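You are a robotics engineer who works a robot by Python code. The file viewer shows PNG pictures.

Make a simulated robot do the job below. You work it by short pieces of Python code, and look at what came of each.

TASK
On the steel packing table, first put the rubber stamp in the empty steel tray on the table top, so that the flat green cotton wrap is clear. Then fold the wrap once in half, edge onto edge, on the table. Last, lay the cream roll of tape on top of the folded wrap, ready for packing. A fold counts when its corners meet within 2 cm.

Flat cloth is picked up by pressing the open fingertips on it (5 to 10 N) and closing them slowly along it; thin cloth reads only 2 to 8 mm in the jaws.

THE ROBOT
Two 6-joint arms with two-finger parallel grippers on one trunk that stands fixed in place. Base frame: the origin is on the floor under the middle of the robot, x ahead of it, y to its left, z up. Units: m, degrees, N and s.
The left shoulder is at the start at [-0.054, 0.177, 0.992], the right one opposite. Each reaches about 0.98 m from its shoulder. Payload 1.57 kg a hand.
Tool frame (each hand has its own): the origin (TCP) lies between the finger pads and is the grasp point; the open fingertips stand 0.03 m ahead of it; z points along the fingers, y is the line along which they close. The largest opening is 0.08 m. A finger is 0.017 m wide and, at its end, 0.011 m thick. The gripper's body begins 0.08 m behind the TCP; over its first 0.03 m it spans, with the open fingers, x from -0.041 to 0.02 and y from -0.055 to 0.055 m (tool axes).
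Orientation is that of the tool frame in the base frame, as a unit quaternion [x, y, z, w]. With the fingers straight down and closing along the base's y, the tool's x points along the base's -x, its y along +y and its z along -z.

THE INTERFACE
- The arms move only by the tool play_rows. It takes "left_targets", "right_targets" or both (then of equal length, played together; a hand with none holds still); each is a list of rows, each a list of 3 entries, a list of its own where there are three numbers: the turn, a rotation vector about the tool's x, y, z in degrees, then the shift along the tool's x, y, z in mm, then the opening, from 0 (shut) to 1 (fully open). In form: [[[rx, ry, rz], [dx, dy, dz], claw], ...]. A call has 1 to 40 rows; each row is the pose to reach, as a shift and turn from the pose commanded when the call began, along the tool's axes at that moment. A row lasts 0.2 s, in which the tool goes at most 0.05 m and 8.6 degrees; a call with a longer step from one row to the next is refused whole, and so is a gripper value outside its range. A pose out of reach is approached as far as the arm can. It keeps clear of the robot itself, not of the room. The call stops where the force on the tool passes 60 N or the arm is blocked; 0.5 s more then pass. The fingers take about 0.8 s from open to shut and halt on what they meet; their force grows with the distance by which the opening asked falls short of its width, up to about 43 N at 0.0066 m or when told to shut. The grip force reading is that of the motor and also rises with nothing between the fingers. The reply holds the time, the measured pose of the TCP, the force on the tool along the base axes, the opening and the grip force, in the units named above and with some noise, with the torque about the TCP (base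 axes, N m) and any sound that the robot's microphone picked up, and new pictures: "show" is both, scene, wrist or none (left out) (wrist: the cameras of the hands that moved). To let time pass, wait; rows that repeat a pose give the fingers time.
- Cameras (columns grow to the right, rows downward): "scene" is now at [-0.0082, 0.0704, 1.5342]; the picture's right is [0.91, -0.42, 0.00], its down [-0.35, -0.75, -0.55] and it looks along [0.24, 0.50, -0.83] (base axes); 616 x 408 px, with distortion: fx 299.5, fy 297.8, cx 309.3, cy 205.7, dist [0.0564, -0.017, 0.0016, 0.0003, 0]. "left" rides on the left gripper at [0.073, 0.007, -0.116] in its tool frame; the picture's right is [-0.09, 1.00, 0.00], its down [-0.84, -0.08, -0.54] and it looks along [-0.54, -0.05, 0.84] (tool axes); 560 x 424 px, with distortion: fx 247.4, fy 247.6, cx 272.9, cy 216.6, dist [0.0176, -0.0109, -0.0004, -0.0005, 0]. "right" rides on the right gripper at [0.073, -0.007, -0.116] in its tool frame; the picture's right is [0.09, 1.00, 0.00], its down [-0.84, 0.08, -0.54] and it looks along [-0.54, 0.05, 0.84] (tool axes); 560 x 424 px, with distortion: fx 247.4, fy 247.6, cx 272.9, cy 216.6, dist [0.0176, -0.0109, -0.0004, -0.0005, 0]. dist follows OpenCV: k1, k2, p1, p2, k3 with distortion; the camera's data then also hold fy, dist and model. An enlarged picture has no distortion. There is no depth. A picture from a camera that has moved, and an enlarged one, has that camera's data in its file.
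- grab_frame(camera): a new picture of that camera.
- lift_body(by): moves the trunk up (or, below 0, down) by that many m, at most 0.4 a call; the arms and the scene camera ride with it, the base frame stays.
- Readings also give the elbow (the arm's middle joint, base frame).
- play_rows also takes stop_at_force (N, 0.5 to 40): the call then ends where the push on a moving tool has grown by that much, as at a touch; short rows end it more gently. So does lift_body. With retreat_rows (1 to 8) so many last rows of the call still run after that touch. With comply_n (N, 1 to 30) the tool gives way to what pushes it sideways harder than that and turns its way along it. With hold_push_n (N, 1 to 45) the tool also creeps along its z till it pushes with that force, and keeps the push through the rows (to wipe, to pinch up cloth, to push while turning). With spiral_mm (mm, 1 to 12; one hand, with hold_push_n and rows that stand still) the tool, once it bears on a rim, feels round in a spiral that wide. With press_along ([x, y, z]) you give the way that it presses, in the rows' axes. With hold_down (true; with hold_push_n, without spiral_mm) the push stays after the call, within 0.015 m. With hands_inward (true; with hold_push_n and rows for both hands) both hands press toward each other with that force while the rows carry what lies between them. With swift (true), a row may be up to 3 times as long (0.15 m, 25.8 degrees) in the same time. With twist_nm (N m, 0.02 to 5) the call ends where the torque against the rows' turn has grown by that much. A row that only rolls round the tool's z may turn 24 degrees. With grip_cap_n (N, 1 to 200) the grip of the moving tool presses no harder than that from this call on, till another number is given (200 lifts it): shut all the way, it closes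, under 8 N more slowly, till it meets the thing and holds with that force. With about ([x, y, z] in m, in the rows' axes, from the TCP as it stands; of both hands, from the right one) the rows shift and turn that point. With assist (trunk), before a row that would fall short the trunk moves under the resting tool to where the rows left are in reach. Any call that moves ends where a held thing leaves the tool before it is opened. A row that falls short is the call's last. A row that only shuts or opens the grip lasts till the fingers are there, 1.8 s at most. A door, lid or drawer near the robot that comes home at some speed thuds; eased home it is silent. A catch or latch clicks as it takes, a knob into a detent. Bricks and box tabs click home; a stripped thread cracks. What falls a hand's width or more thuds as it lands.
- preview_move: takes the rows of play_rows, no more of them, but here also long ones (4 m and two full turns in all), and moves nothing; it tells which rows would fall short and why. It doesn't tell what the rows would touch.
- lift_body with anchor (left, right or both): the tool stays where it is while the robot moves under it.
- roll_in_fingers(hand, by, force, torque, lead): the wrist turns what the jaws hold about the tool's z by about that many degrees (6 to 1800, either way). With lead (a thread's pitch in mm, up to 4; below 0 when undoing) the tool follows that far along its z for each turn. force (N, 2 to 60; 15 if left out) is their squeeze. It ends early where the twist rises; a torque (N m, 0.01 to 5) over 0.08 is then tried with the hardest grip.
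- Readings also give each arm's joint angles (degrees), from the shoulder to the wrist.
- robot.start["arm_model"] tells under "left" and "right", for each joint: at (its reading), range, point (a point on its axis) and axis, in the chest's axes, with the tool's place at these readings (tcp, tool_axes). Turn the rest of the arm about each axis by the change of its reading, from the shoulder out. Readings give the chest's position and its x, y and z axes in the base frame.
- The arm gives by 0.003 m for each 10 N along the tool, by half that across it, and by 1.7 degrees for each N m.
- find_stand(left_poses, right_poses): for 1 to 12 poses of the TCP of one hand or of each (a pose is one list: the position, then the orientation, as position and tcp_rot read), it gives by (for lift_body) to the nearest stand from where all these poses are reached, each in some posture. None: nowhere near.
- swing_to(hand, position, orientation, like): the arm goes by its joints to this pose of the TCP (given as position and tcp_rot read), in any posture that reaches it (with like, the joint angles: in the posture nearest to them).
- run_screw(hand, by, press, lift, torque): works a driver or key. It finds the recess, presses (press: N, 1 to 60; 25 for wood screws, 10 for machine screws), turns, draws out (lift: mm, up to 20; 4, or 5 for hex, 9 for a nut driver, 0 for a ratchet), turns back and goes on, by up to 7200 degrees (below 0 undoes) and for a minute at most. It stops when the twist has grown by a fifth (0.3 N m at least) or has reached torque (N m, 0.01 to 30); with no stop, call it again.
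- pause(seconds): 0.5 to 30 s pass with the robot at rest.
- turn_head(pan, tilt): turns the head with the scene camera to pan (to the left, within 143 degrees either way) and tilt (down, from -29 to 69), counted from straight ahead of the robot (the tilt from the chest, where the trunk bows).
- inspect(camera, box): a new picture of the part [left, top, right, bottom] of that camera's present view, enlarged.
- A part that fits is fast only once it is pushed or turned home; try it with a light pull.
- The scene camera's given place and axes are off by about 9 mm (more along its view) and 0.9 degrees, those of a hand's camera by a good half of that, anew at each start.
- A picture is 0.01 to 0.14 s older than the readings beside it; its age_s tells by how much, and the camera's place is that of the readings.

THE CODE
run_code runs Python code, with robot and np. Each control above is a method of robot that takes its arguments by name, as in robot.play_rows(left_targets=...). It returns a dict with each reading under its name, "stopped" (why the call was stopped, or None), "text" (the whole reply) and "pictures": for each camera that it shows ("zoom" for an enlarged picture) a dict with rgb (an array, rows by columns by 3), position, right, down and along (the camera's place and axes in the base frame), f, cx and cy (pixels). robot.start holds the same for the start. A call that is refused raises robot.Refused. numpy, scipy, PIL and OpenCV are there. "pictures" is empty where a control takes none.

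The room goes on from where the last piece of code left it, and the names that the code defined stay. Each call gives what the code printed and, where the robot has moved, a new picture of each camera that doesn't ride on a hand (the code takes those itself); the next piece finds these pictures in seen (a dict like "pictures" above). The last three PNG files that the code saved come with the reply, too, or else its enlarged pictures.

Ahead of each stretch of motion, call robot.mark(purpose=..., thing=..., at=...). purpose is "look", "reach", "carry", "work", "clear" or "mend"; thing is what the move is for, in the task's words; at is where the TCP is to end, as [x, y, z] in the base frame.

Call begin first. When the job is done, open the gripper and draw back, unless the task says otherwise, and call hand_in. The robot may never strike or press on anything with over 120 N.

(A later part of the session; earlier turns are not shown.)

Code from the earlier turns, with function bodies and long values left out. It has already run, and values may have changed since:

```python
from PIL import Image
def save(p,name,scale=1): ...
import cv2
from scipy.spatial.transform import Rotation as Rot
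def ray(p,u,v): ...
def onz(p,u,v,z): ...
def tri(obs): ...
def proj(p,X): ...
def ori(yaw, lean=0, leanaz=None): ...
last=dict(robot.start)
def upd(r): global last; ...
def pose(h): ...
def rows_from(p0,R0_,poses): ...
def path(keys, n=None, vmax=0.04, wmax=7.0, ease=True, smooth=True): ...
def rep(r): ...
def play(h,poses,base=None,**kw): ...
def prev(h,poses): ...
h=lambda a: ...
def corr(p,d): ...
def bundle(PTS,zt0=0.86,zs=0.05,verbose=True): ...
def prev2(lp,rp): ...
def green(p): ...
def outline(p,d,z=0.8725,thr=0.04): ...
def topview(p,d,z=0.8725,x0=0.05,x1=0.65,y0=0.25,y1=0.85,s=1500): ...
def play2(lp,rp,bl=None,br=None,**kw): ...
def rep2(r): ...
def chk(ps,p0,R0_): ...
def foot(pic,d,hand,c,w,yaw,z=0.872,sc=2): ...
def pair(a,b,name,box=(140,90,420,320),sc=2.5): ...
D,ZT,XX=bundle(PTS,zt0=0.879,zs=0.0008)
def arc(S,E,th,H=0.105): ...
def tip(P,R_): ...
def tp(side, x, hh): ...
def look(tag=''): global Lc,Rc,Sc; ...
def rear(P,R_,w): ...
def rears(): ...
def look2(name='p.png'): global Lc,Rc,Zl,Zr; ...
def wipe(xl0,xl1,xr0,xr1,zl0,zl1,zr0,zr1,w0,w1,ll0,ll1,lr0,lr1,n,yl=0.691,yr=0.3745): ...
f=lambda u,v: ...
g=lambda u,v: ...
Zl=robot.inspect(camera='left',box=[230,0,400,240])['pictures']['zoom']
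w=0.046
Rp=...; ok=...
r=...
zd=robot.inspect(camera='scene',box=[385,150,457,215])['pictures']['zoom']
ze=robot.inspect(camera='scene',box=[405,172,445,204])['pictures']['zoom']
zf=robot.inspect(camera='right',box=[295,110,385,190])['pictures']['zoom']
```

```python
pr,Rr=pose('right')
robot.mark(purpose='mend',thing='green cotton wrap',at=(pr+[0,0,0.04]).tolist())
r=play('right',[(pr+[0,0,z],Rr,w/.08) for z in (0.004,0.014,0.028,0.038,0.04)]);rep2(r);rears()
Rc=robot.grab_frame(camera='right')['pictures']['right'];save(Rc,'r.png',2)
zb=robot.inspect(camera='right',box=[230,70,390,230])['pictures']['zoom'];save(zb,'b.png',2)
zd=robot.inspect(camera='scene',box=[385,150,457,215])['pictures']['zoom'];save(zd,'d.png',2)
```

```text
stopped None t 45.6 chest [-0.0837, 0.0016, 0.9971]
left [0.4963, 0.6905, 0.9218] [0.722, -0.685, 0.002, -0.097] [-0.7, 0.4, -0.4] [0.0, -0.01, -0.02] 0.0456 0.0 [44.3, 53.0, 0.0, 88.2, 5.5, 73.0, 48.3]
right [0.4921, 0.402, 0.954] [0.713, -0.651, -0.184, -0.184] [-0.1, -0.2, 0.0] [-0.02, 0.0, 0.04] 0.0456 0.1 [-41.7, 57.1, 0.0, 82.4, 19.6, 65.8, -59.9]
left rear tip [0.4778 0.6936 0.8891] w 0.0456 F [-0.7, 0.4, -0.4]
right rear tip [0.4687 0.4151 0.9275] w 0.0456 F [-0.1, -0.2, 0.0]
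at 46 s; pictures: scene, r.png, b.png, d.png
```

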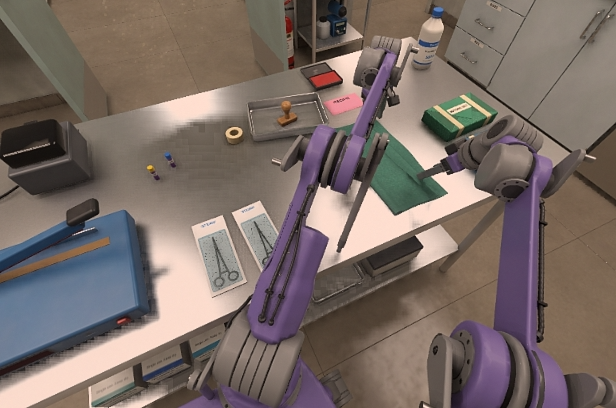

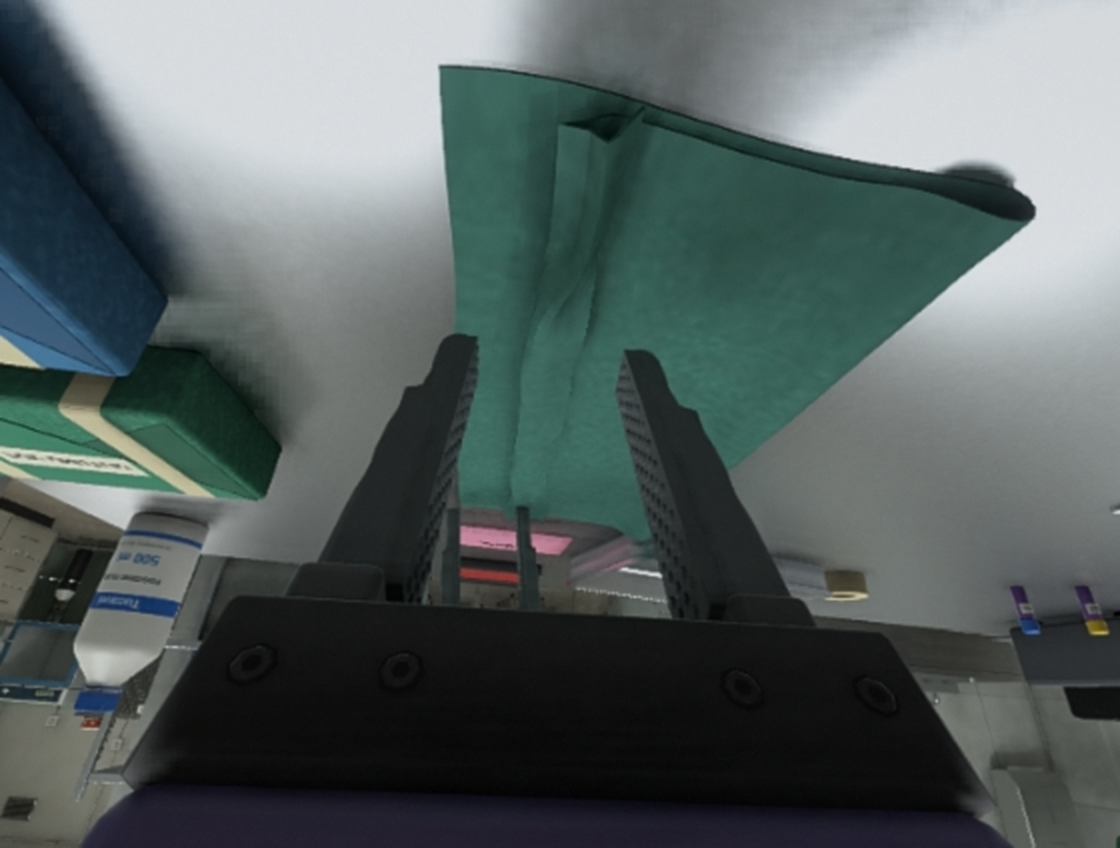

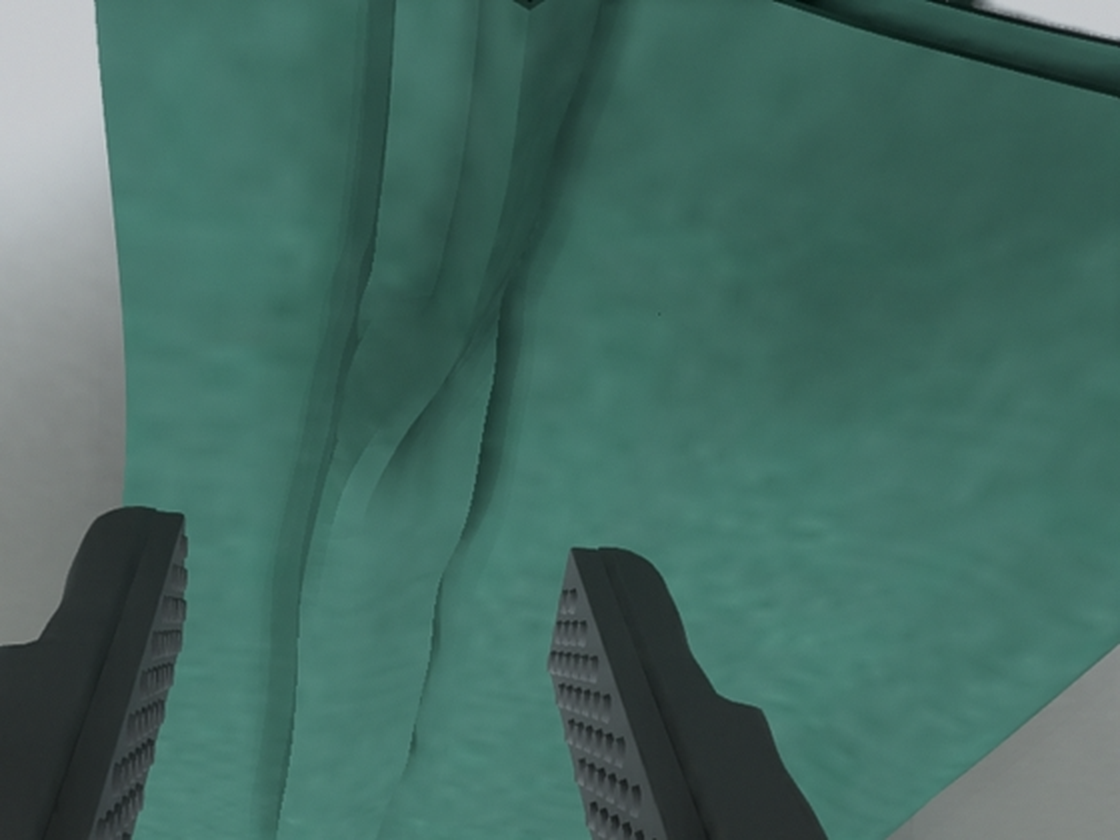

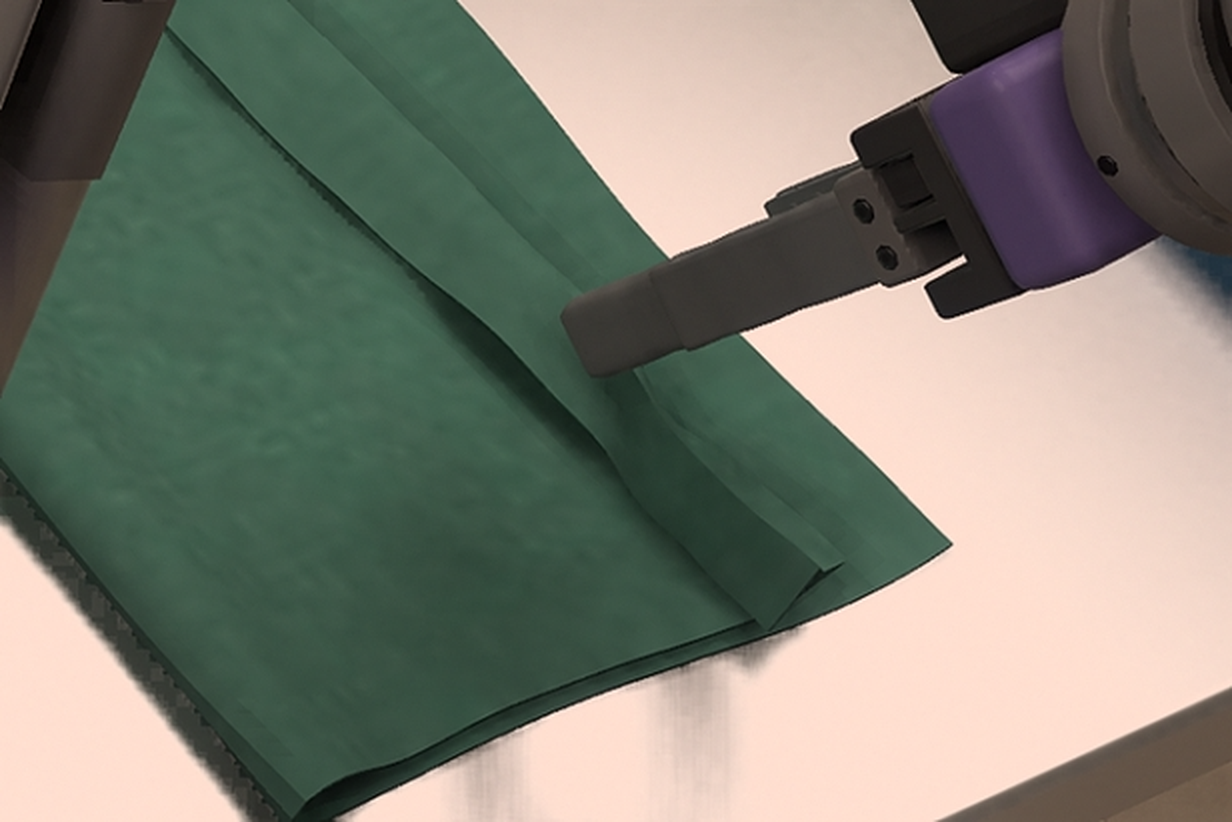

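```python
pl,Rl=pose('left');wl=0.0456
robot.mark(purpose='mend',thing='green cotton wrap',at=rear([0.485,0.686,0.888],Rl,wl).tolist())
r=play('left',[(rear(P,Rl,wl),Rl,wl/.08) for P in ([0.474,0.692,0.893],[0.467,0.688,0.893],[0.465,0.686,0.890])]);rears()
pl,Rl=pose('left')
ps=[(pl,Rl,wl/.08)]*4
r=play('left',ps,hold_push_n=2);rears()
pl,Rl=pose('left')
r=play('left',[(pl+np.array([0.004,0.00016,0])*i,Rl,wl/.08) for i in range(1,6)],hold_push_n=1.5);rep2(r);rears()
Lc=robot.grab_frame(camera='left')['pictures']['left'];save(Lc,'l.png',2)
zb=robot.inspect(camera='left',box=[215,90,375,250])['pictures']['zoom'];save(zb,'b.png',2)
ql=corr(Lc,D['l'])
```

```text
left rear tip [0.4641 0.685  0.8901] w 0.0456 F [-0.6, 0.8, -0.7]
right rear tip [0.4697 0.414  0.9278] w 0.0456 F [0.7, 0.0, -1.1]
left rear tip [0.4651 0.6858 0.8869] w 0.0456 F [0.1, 0.7, 0.0]
right rear tip [0.4697 0.4141 0.9278] w 0.0456 F [0.4, -0.5, 0.2]
stopped None t 48.9 chest [-0.0838, 0.0015, 0.9972]
left [0.5038, 0.6825, 0.9178] [0.721, -0.686, 0.001, -0.096] [-0.3, 0.9, 0.8] [-0.02, 0.05, -0.01] 0.0456 0.1 [43.4, 53.4, 0.0, 88.2, 5.2, 73.0, 49.2]
right [0.493, 0.4009, 0.9544] [0.713, -0.651, -0.184, -0.184] [0.4, 0.4, -0.6] [-0.01, 0.02, 0.02] 0.0456 0.1 [-41.7, 57.1, 0.0, 82.3, 19.6, 65.8, -59.9]
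left rear tip [0.4852 0.6857 0.8852] w 0.0456 F [-0.3, 0.9, 0.8]
right rear tip [0.4696 0.414  0.9279] w 0.0456 F [0.4, 0.4, -0.6]
at 49 s; pictures: scene, l.png, b.png
```

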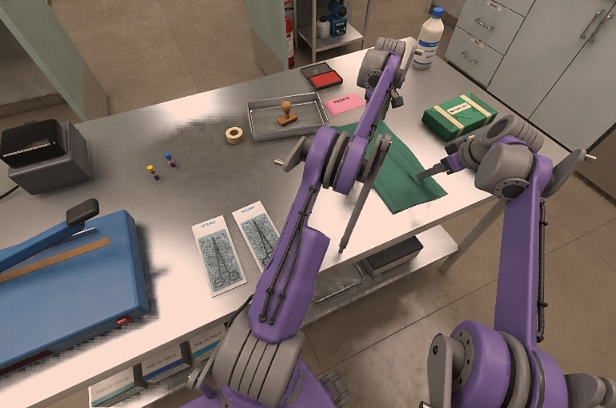

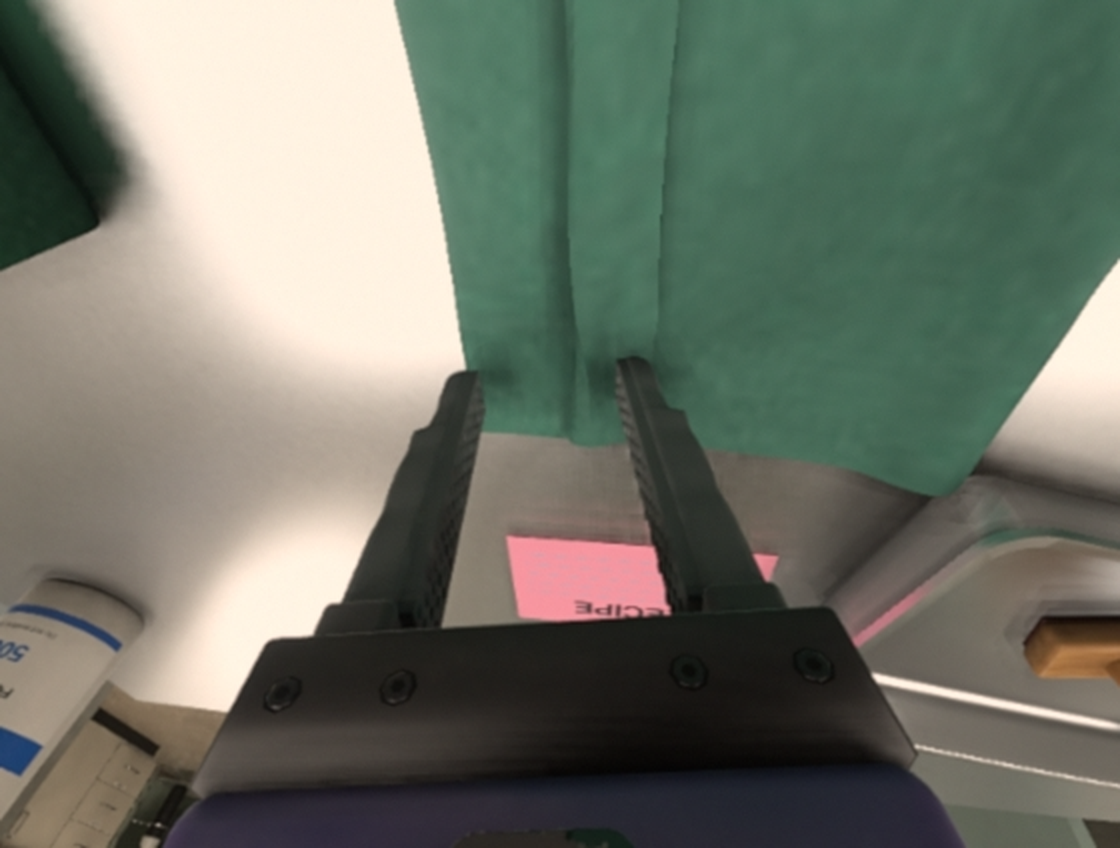

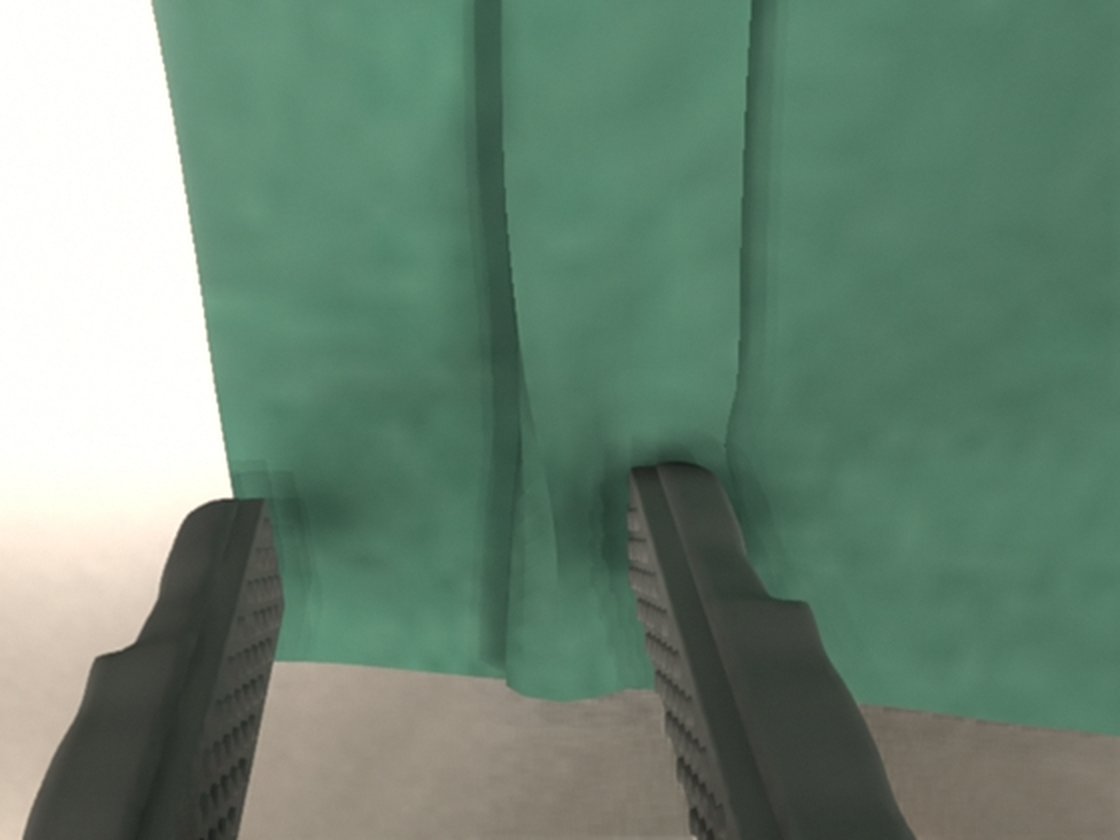

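```python
qb=corr(zb,D['l'])
print('lower edge',onz(qb,*g(233,495),0.8803),onz(qb,*g(152,0),0.8803),onz(ql,*h((395,0)),0.8803))
print('tail',onz(qb,*g(727,440),0.885),onz(qb,*g(750,0),0.887),onz(ql,*h((678,0)),0.887))
print('fold',onz(qb,*g(520,460),0.889),onz(qb,*g(506,680),0.889),onz(qb,*g(500,0),0.889),onz(ql,*h((567,0)),0.889))
print('crease',onz(ql,*h((965,480)),0.888),onz(ql,*h((1118,262)),0.888))
Sc=robot.inspect(camera='scene',box=[330,105,470,235])['pictures']['zoom'];save(Sc,'a.png',2)
Rc=robot.grab_frame(camera='right')['pictures']['right']
zr=robot.inspect(camera='right',box=[205,200,335,300])['pictures']['zoom'];save(zr,'zr.png',2)
```

```text
lower edge [0.5402 0.685  0.8803] [0.539  0.6223 0.8803] [0.5406 0.5843 0.8803]
tail [0.4745 0.672  0.885 ] [0.4767 0.622  0.887 ] [0.477  0.5877 0.887 ]
fold [0.4996 0.673  0.889 ] [0.5021 0.7091 0.889 ] [0.5008 0.621  0.889 ] [0.5    0.5865 0.889 ]
crease [0.3633 0.7208 0.888 ] [0.3629 0.6429 0.888 ]
at 49 s; pictures: a.png, zr.png
```

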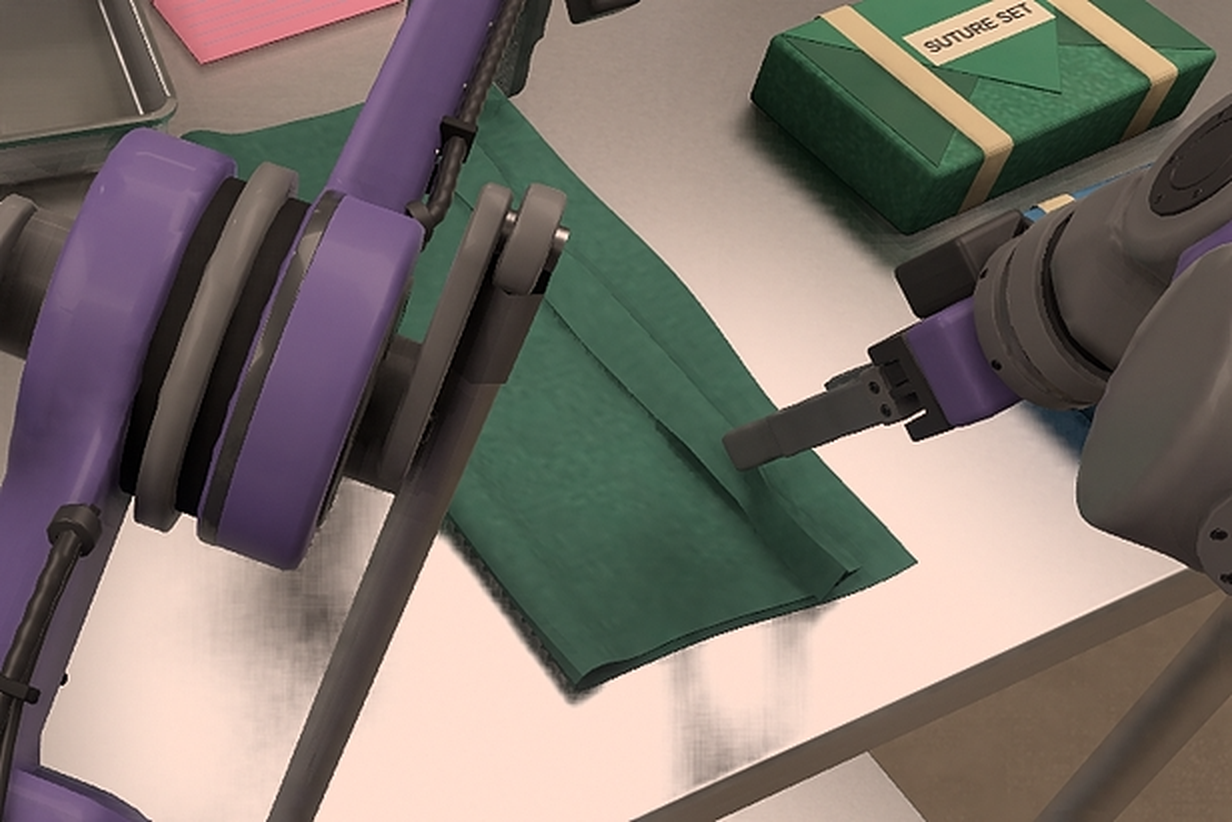

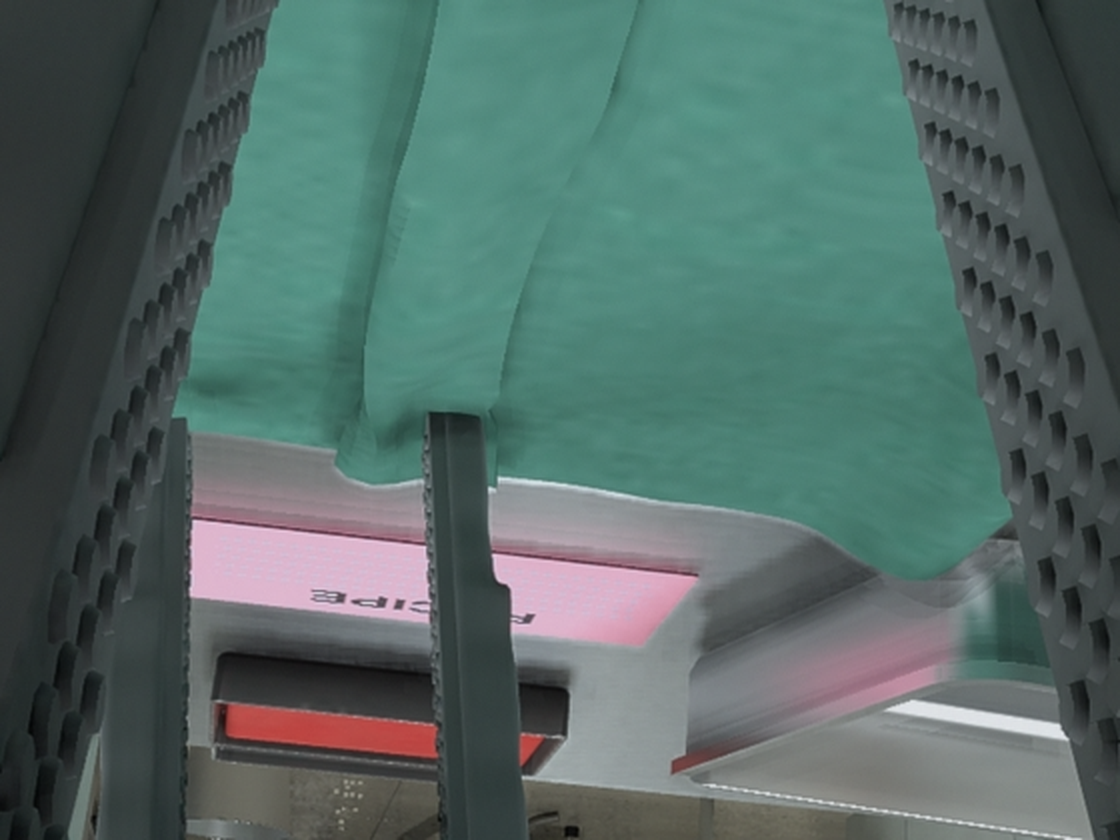

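```python
def oriT(yaw,lean,tilt):
    # lean about the closing axis, then tilt so that the front (+x) finger is higher
    return ori(yaw,lean,yaw)*Rot.from_euler('x',-tilt,degrees=True)
print(oriT(93,17,3).as_matrix())
def front(P,R_,w): return np.array(P)-R_.apply([0,-w/2,0.03])
qs=corr(Sc,D['s']);qr=corr(Rc,D['r'])
print('right tail',[onz(qs,*h(p),0.887) for p in ((818,598),(770,540),(740,495),(680,437))])
for ll,lr in ((14,21),(17,24),(20,27)):
    A_,B_=oriT(92,ll,1),oriT(93,lr,1)
    print(ll,lr,prev2([(front([0.476,0.68,0.903],A_,0.02),A_,.25),(front([0.54,0.68,0.885],A_,0.078),A_,.97),(front([0.54,0.68,0.90],A_,0.078),A_,.97)],
      [(front([0.48,0.385,0.91],B_,0.02),B_,.25),(front([0.54,0.385,0.885],B_,0.078),B_,.97),(front([0.54,0.385,0.90],B_,0.078),B_,.97)])[:200])
```

```text
[[ 0.05   -0.9965 -0.0675]
 [-0.955  -0.0675  0.2888]
 [-0.2924  0.05   -0.955 ]]
right tail [array([0.4748, 0.3535, 0.887 ]), array([0.4757, 0.3872, 0.887 ]), array([0.4792, 0.413 , 0.887 ]), array([0.4754, 0.4518, 0.887 ])]
14 21 every row is in reach
17 24 every row is in reach
20 27 every row is in reach
at 49 s; pictures: scene
```

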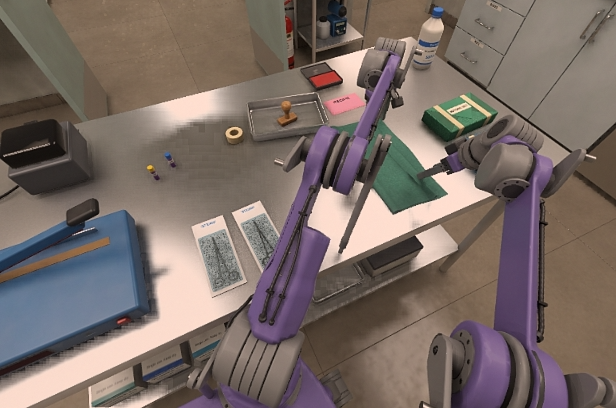

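```python
def oriT(yaw,lean,tilt): return ori(yaw,lean,yaw)*Rot.from_euler('x',tilt,degrees=True)
A_,B_=oriT(90,14,2.9),oriT(92,21,2.9);print(A_.as_matrix()[:,1])
w0=0.02
pl,Rl=pose('left');pr,Rr=pose('right')
HL=front([0.476,0.682,0.902],A_,w0);HR=front([0.479,0.385,0.912],B_,w0)
robot.mark(purpose='mend',thing='green cotton wrap',at=HL.tolist())
lp=[(pl+[0,0,0.008],Rl,0.57),(pl+[-0.002,0,0.02],Rl,0.55)]+path([(pl+[-0.002,0,0.02],Rl,0.55),(HL+[0.008,0,0.006],A_,0.25),(HL,A_,0.25)],n=5)
rp=path([(pr,Rr,0.575),(HR+[0.002,0,0.008],B_,0.25),(HR,B_,0.25)],n=7)
r=play2(lp,rp);rep2(r)
def tips():
    for s in ('left','right'):
        p,R_=pose(s);w=last[s+'_gripper_width'];F=np.array(last[s+'_contact_force']);Tq=np.array(last[s+'_torque'])
        print(s,'rear',p+R_.apply([0,w/2,0.03]),'front',p+R_.apply([0,-w/2,0.03]),'w',w,'F',F,'T',Tq)
tips()
def look3(name='p.png',bl=(205,95,345,235),br=(205,95,345,235)):
    global Zl,Zr
    Zl=robot.inspect(camera='left',box=list(bl))['pictures']['zoom'];Zr=robot.inspect(camera='right',box=list(br))['pictures']['zoom']
    im=Image.fromarray(np.hstack([Zl['rgb'],Zr['rgb']]).astype(np.uint8));print(im.size);im.resize((int(im.width*2),int(im.height*2)),Image.LANCZOS).save(name)
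look3()
```

```text
[-0.9987  0.0122 -0.0491]
stopped None t 51.0 chest [-0.0837, 0.0016, 0.9972]
left [0.4644, 0.6767, 0.9303] [-0.699, 0.703, 0.068, 0.106] [0.3, -0.4, -0.7] [0.03, -0.02, 0.01] 0.0197 0.0 [42.9, 44.2, 0.0, 94.5, -2.9, 72.2, 48.2]
right [0.4665, 0.3743, 0.938] [0.703, -0.687, -0.115, -0.143] [-0.1, 0.2, 0.3] [-0.03, 0.0, 0.01] 0.02 0.1 [-44.1, 49.7, 0.0, 89.7, 8.7, 68.4, -50.4]
left rear [0.4562 0.6841 0.9007] front [0.4759 0.6839 0.9018] w 0.0197 F [ 0.3 -0.4 -0.7] T [ 0.03 -0.02  0.01]
right rear [0.4576 0.3849 0.9096] front [0.4775 0.3852 0.9105] w 0.02 F [-0.1  0.2  0.3] T [-0.03  0.    0.01]
(1120, 420)
at 51 s; pictures: scene
```

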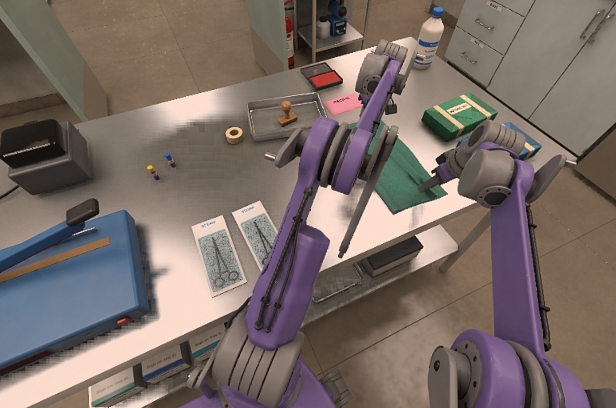

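```python
def look3(name='p.png',bl=(205,95,345,235),br=(205,95,345,235),land=None):
    global Zl,Zr
    Zl=robot.inspect(camera='left',box=list(bl))['pictures']['zoom'];Zr=robot.inspect(camera='right',box=list(br))['pictures']['zoom']
    ims=[]
    for Z,s in ((Zl,'left'),(Zr,'right')):
        im=cv2.resize(np.asarray(Z['rgb']).astype(np.uint8),None,fx=1.5,fy=1.5,interpolation=cv2.INTER_CUBIC)
        if land is not None:
            p,R_=pose(s);w=last[s+'_gripper_width']
            for sg in (-1,1):
                X=np.array([p+R_.apply([a,sg*w/2,0.03]) for a in (-.007,.007)]);X2=X.copy();X2[:,2]=land
                for Y,col in ((X,(255,0,0)),(X2,(255,255,0))):
                    u=np.int32(proj(corr(Z,D[s[0]]),Y)*1.5);cv2.line(im,tuple(int(k) for k in u[0]),tuple(int(k) for k in u[1]),col,1)
        ims.append(im)
    hh=min(i.shape[0] for i in ims)
    Image.fromarray(np.hstack([i[:hh] for i in ims])).save(name)
look3('p1.png',land=0.886)
```

```text
at 51 s; pictures: p1.png
```

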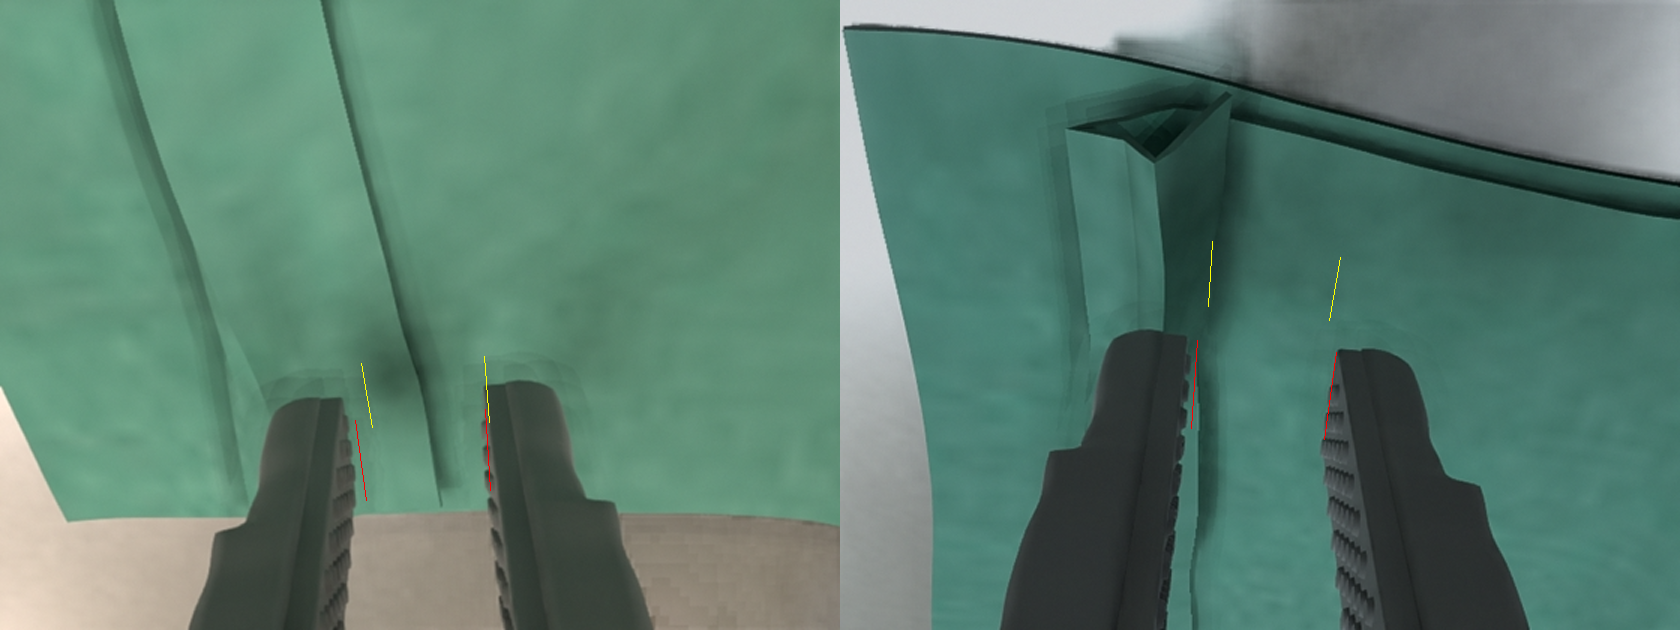

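```python
pl,Rl=pose('left');pr,Rr=pose('right')
GL=front([0.469,0.683,0.8885],A_,w0);GR=front([0.478,0.385,0.8895],B_,w0)
robot.mark(purpose='mend',thing='green cotton wrap',at=GL.tolist())
lp=[(pl+[-0.005,0,-0.001],Rl,.25),(GL+[0,0,0.007],A_,.25),(GL+[0,0,0.002],A_,.25),(GL,A_,.25)]
rp=[(pr+[0,0,-0.004],Rr,.25),(GR+[0,0,0.009],B_,.25),(GR+[0,0,0.003],B_,.25),(GR,B_,.25)]
r=play2(lp,rp)
z_=[[[0,0,0],[0,0,0],.25]]*7
r=upd(robot.play_rows(left_targets=z_,right_targets=z_,hold_push_n=5));rep2(r);tips()
def share():
    for s in ('left','right'):
        p,R_=pose(s);F=np.array(last[s+'_contact_force']);Tq=np.array(last[s+'_torque']);c=R_.apply([0,0,0.03])
        T2=Tq-np.cross(c,F);print(s,'centre of pressure dx (mm)',round(-T2[1]/F[2]*1000,1),'dy',round(T2[0]/F[2]*1000,1),'Fz',F[2])
share();look3('p2.png')
```

```text
stopped None t 53.7 chest [-0.0838, 0.0007, 0.9977]
left [0.4574, 0.6754, 0.9142] [-0.699, 0.704, 0.068, 0.106] [1.0, -1.4, 3.7] [-0.01, 0.06, 0.0] 0.0197 0.0 [43.1, 44.0, 0.0, 97.9, -2.9, 72.3, 47.9]
right [0.4685, 0.377, 0.9132] [0.704, -0.685, -0.113, -0.147] [0.5, -0.7, 5.3] [-0.01, -0.05, -0.03] 0.02 0.1 [-44.0, 50.6, 0.0, 93.7, 8.6, 67.9, -50.7]
left rear [0.4492 0.6829 0.8846] front [0.4689 0.6826 0.8857] w 0.0197 F [ 1.  -1.4  3.7] T [-0.01  0.06  0.  ]
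right rear [0.4598 0.3877 0.8847] front [0.4798 0.388  0.8858] w 0.02 F [ 0.5 -0.7  5.3] T [-0.01 -0.05 -0.03]
left centre of pressure dx (mm) -25.7 dy 1.0 Fz 3.7
right centre of pressure dx (mm) 5.5 dy -9.1 Fz 5.3
at 54 s; pictures: scene, p2.png
```

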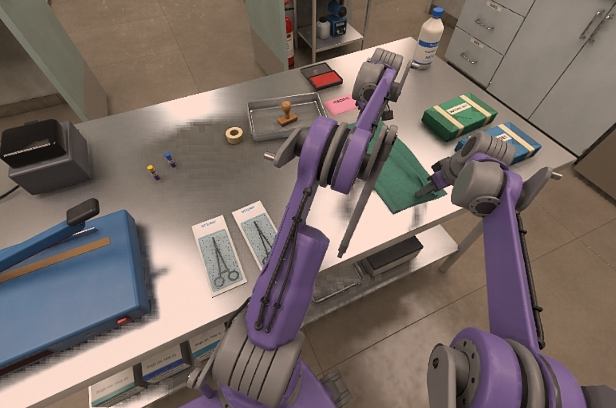

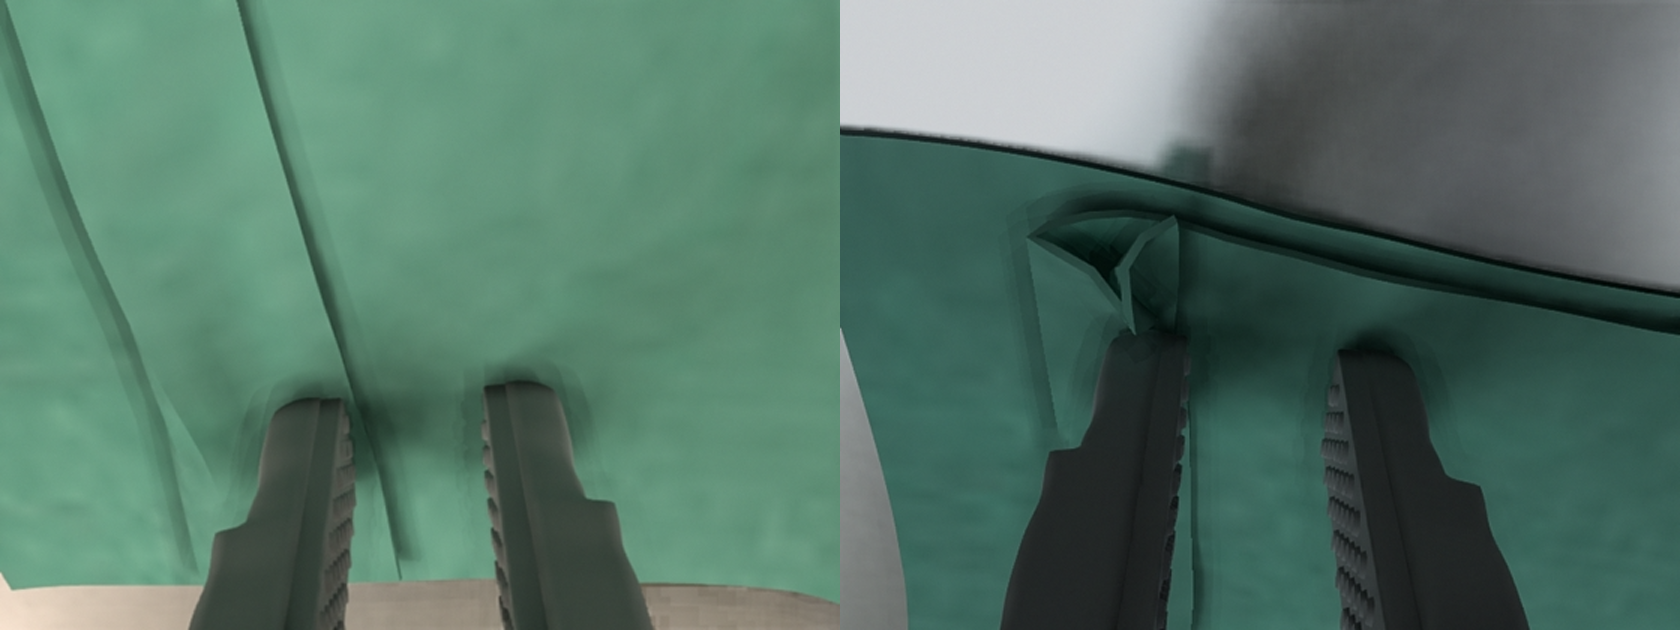

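```python
pr,Rr=pose('right')
GR=front([0.465,0.386,0.8875],B_,w0)
robot.mark(purpose='mend',thing='green cotton wrap',at=GR.tolist())
rp=[(pr+[0,0,0.008],Rr,.25),(pr+[-0.001,0,0.020],Rr,.25),(pr+[-0.007,0,0.025],Rr,.25),(GR+[0,0,0.019],B_,.25),(GR+[0,0,0.008],B_,.25),(GR+[0,0,0.002],B_,.25)]
r=play('right',rp);tips()
z_=[[[0,0,0],[0,0,0],.25]]*7
r=upd(robot.play_rows(left_targets=z_,right_targets=z_,hold_push_n=5));rep2(r);tips()
share();look3('p3.png')
```

```text
left rear [0.4492 0.683  0.8846] front [0.4689 0.6827 0.8856] w 0.0197 F [ 0.1 -0.6  4.3] T [0.   0.08 0.01]
right rear [0.4459 0.3861 0.8871] front [0.4659 0.3864 0.8881] w 0.02 F [-1.2  0.  -0.5] T [ 0.01 -0.02 -0.02]
stopped None t 57.0 chest [-0.0838, 0.0007, 0.9976]
left [0.4573, 0.6754, 0.9143] [-0.699, 0.704, 0.068, 0.106] [0.4, -0.5, 4.0] [-0.01, 0.01, -0.04] 0.0197 0.0 [43.1, 44.0, 0.0, 97.9, -2.8, 72.3, 47.9]
right [0.4541, 0.3758, 0.9123] [0.704, -0.687, -0.113, -0.142] [0.5, -1.1, 8.0] [-0.02, 0.11, 0.04] 0.0199 0.0 [-44.8, 48.8, 0.0, 95.5, 8.2, 68.4, -49.6]
left rear [0.4491 0.6829 0.8847] front [0.4688 0.6826 0.8858] w 0.0197 F [ 0.4 -0.5  4. ] T [-0.01  0.01 -0.04]
right rear [0.4452 0.3863 0.8838] front [0.4651 0.3866 0.8847] w 0.0199 F [ 0.5 -1.1  8. ] T [-0.02  0.11  0.04]
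left centre of pressure dx (mm) -7.0 dy -6.2 Fz 4.0
right centre of pressure dx (mm) -16.6 dy -9.3 Fz 8.0
at 57 s; pictures: scene, p3.png
```

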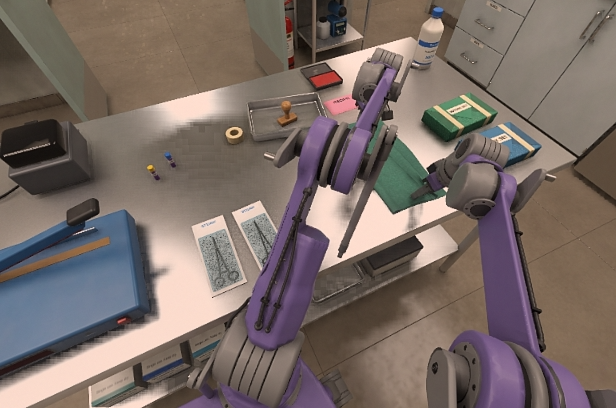

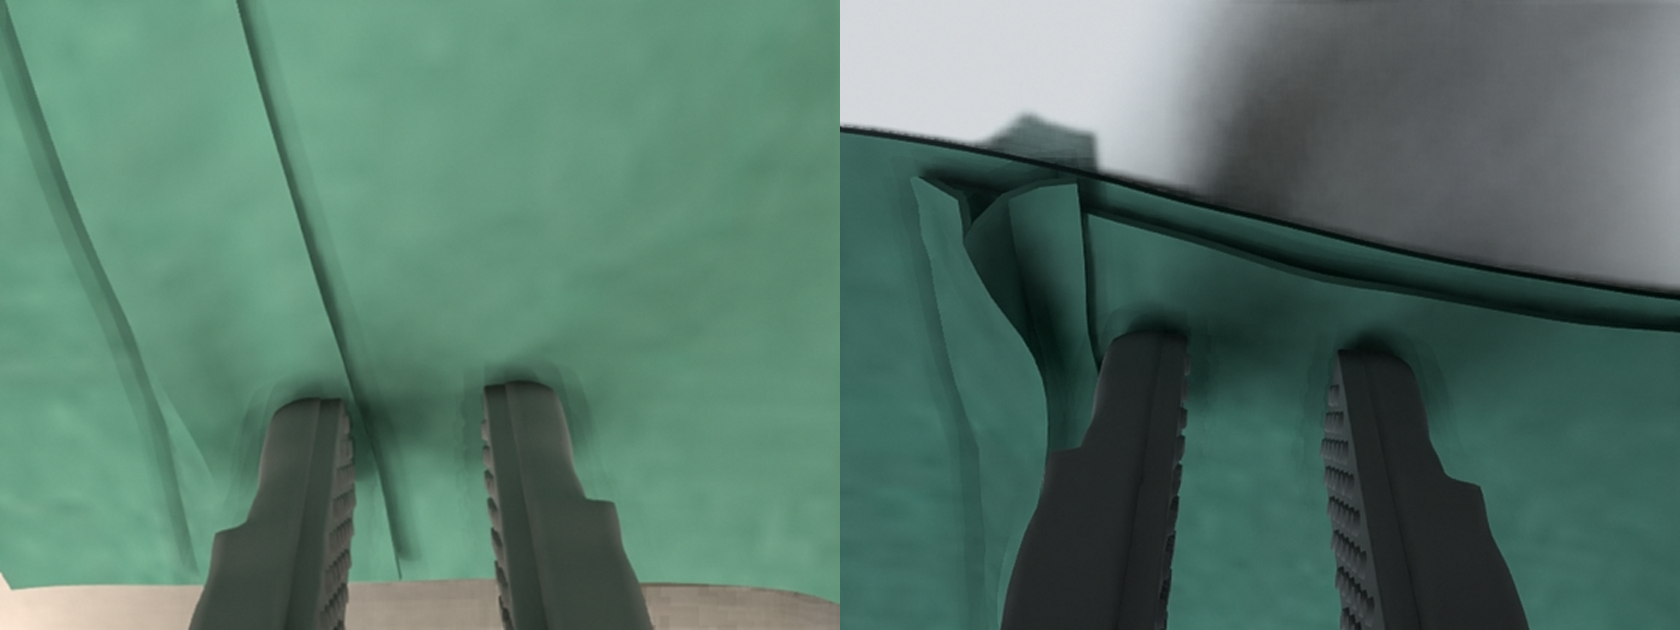

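```python
def stroke(w1,n,offL=0.0013,offR=0.0013,push=5,hands=('left','right'),dy=(0,0)):
    out={}
    for s,yaw,le,off,d in (('left',90,14,offL,dy[0]),('right',92,21,offR,dy[1])):
        p,R_=pose(s);wa=last[s+'_gripper_width'];P=p+R_.apply([0,wa/2,0.03])
        t0=np.degrees(np.arcsin(-R_.as_matrix()[2,1]/np.cos(np.radians(le))))
        ps=[]
        for i in range(1,n+1):
            w=wa+(w1-wa)*i/n;wc=wa+(w1-wa)*min(1,(i+0.5)/n)
            if i==n-1: wc=wa+(w1-wa)*(n-0.8)/n
            t1=np.degrees(np.arcsin(off/(w+0.006)));k=i/n
            Rn=R_*Rot.from_euler('x',(t1-t0)*min(1,k*2),degrees=True)
            ps.append((rear(P+[0,d*k,0],Rn,w),Rn,wc/.08))
        if s in hands: out[s+'_targets']=rows_from(p,R_,ps)
    return upd(robot.play_rows(**out,hold_push_n=push))
robot.mark(purpose='mend',thing='green cotton wrap',at=(pose('left')[0]+[0.028,0,0]).tolist())
r=stroke(0.048,7);rep2(r);tips();share()
look3('p4.png',bl=(170,70,350,250),br=(170,90,350,270))
Sc=robot.inspect(camera='scene',box=[330,105,470,235])['pictures']['zoom'];save(Sc,'a4.png',2)
```

```text
stopped None t 58.7 chest [-0.0841, 0.0007, 0.9976]
left [0.4713, 0.6764, 0.9134] [-0.701, 0.703, 0.079, 0.093] [-0.7, -1.1, 5.6] [0.0, 0.1, -0.02] 0.0476 0.1 [42.0, 47.5, 0.0, 94.6, -4.3, 74.0, 49.5]
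right [0.4676, 0.3766, 0.9142] [0.705, -0.685, -0.124, -0.136] [-0.3, 0.8, 4.4] [0.0, 0.11, -0.01] 0.0482 0.3 [-43.6, 52.1, 0.0, 92.3, 10.1, 69.4, -51.4]
left rear [0.4481 0.6838 0.8838] front [0.4957 0.6835 0.8848] w 0.0476 F [-0.7 -1.1  5.6] T [ 0.    0.1  -0.02]
right rear [0.4439 0.3869 0.8857] front [0.492  0.388  0.8868] w 0.0482 F [-0.3  0.8  4.4] T [ 0.    0.11 -0.01]
left centre of pressure dx (mm) -14.8 dy -1.5 Fz 5.6
right centre of pressure dx (mm) -23.4 dy -15.9 Fz 4.4
at 59 s; pictures: scene, p4.png, a4.png
```

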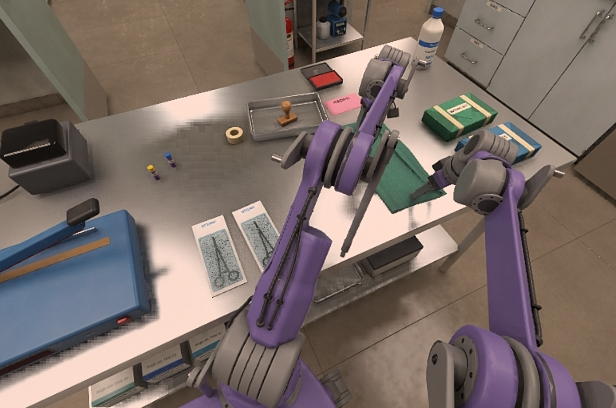

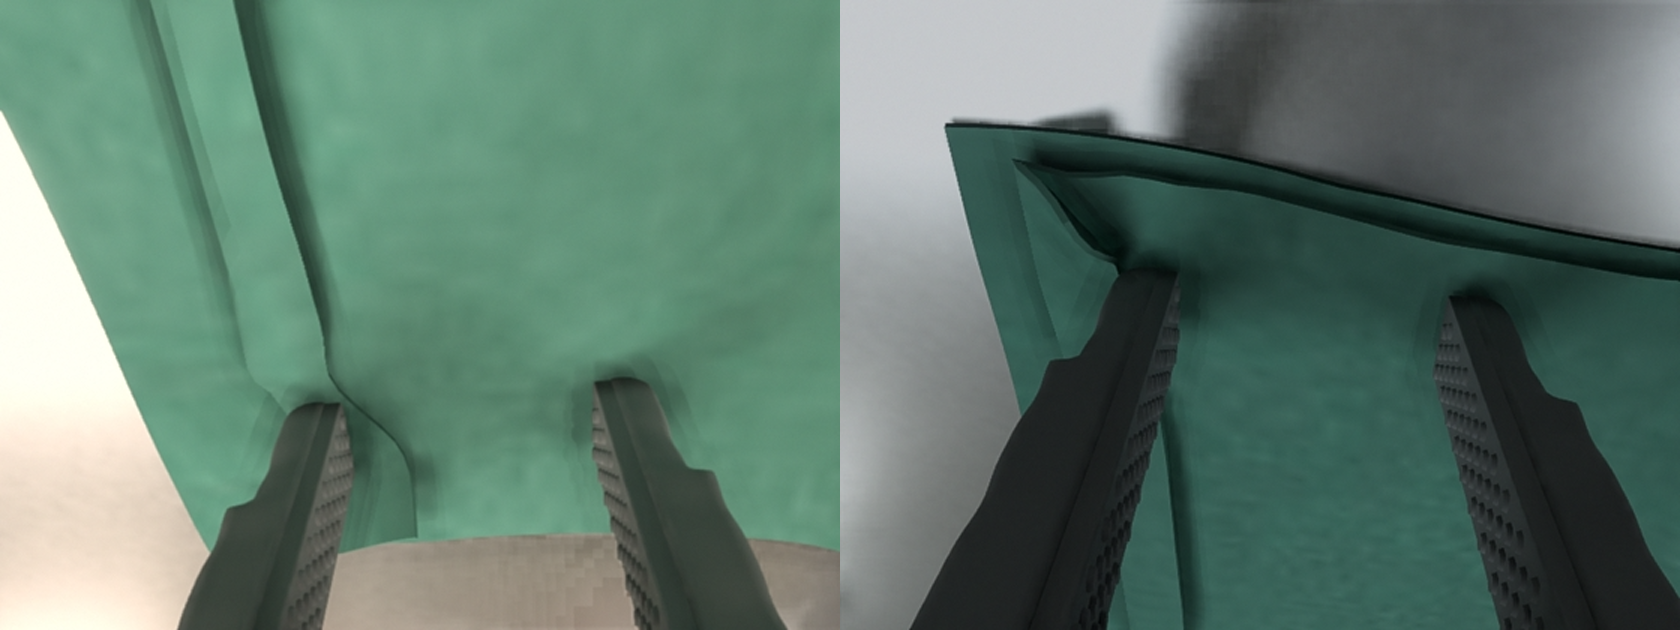

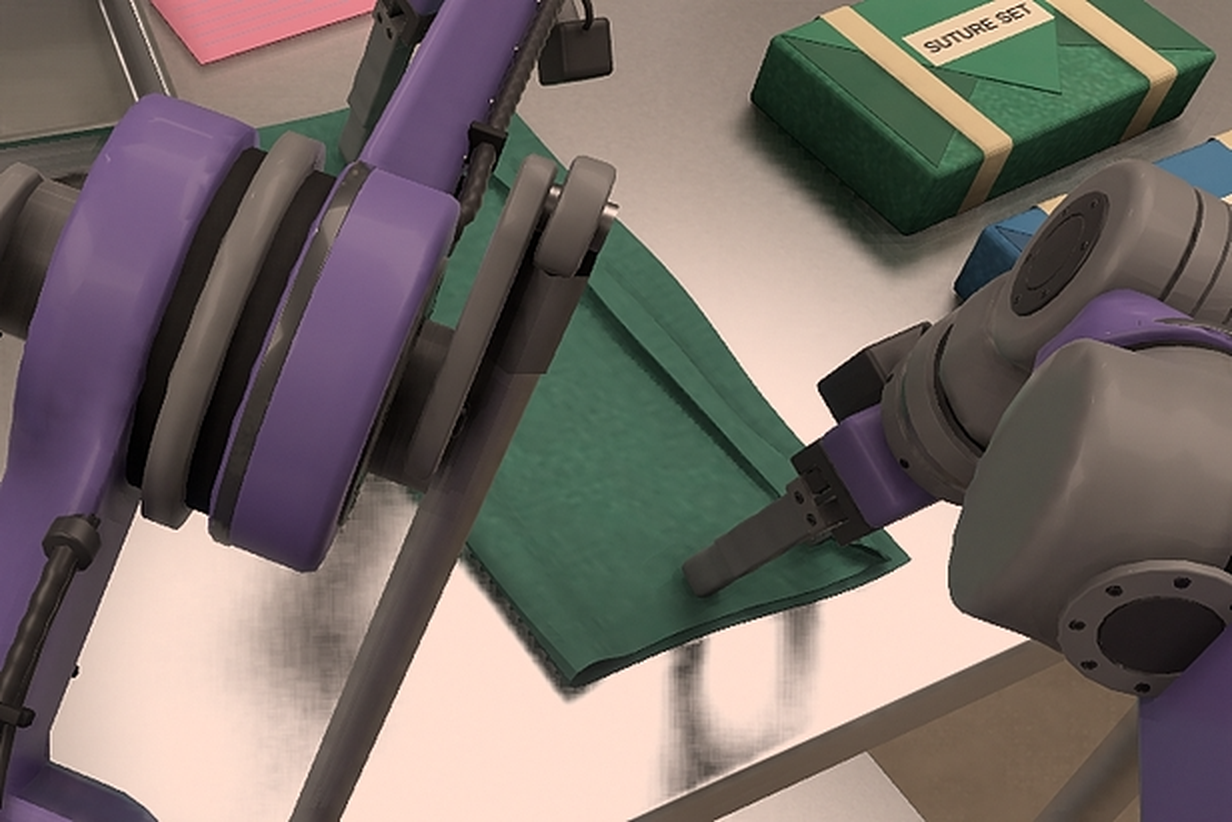

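```python
robot.mark(purpose='mend',thing='green cotton wrap',at=(pose('left')[0]+[0.014,0,0]).tolist())
r=stroke(0.076,7);rep2(r);tips();share()
look3('p5.png',bl=(150,60,350,260),br=(150,80,350,280))
Sc=robot.inspect(camera='scene',box=[330,105,470,235])['pictures']['zoom'];save(Sc,'a5.png',2)
```

```text
stopped None t 61.0 chest [-0.084, 0.0005, 0.9977]
left [0.4861, 0.6749, 0.9122] [-0.701, 0.702, 0.081, 0.091] [1.1, 0.2, 6.4] [-0.03, 0.24, 0.0] 0.0757 0.0 [41.0, 50.4, 0.0, 91.9, -5.0, 74.3, 50.7]
right [0.4819, 0.3776, 0.9133] [0.705, -0.685, -0.125, -0.131] [-1.6, -0.6, 6.9] [0.02, 0.16, 0.02] 0.0757 0.1 [-42.9, 55.7, 0.0, 88.7, 10.3, 70.1, -52.1]
left rear [0.4487 0.6823 0.8826] front [0.5244 0.682  0.8836] w 0.0757 F [1.1 0.2 6.4] T [-0.03  0.24  0.  ]
right rear [0.4442 0.3873 0.8848] front [0.5198 0.3893 0.8858] w 0.0757 F [-1.6 -0.6  6.9] T [0.02 0.16 0.02]
left centre of pressure dx (mm) -42.9 dy -12.8 Fz 6.4
right centre of pressure dx (mm) -16.8 dy -5.4 Fz 6.9
at 61 s; pictures: scene, p5.png, a5.png
```

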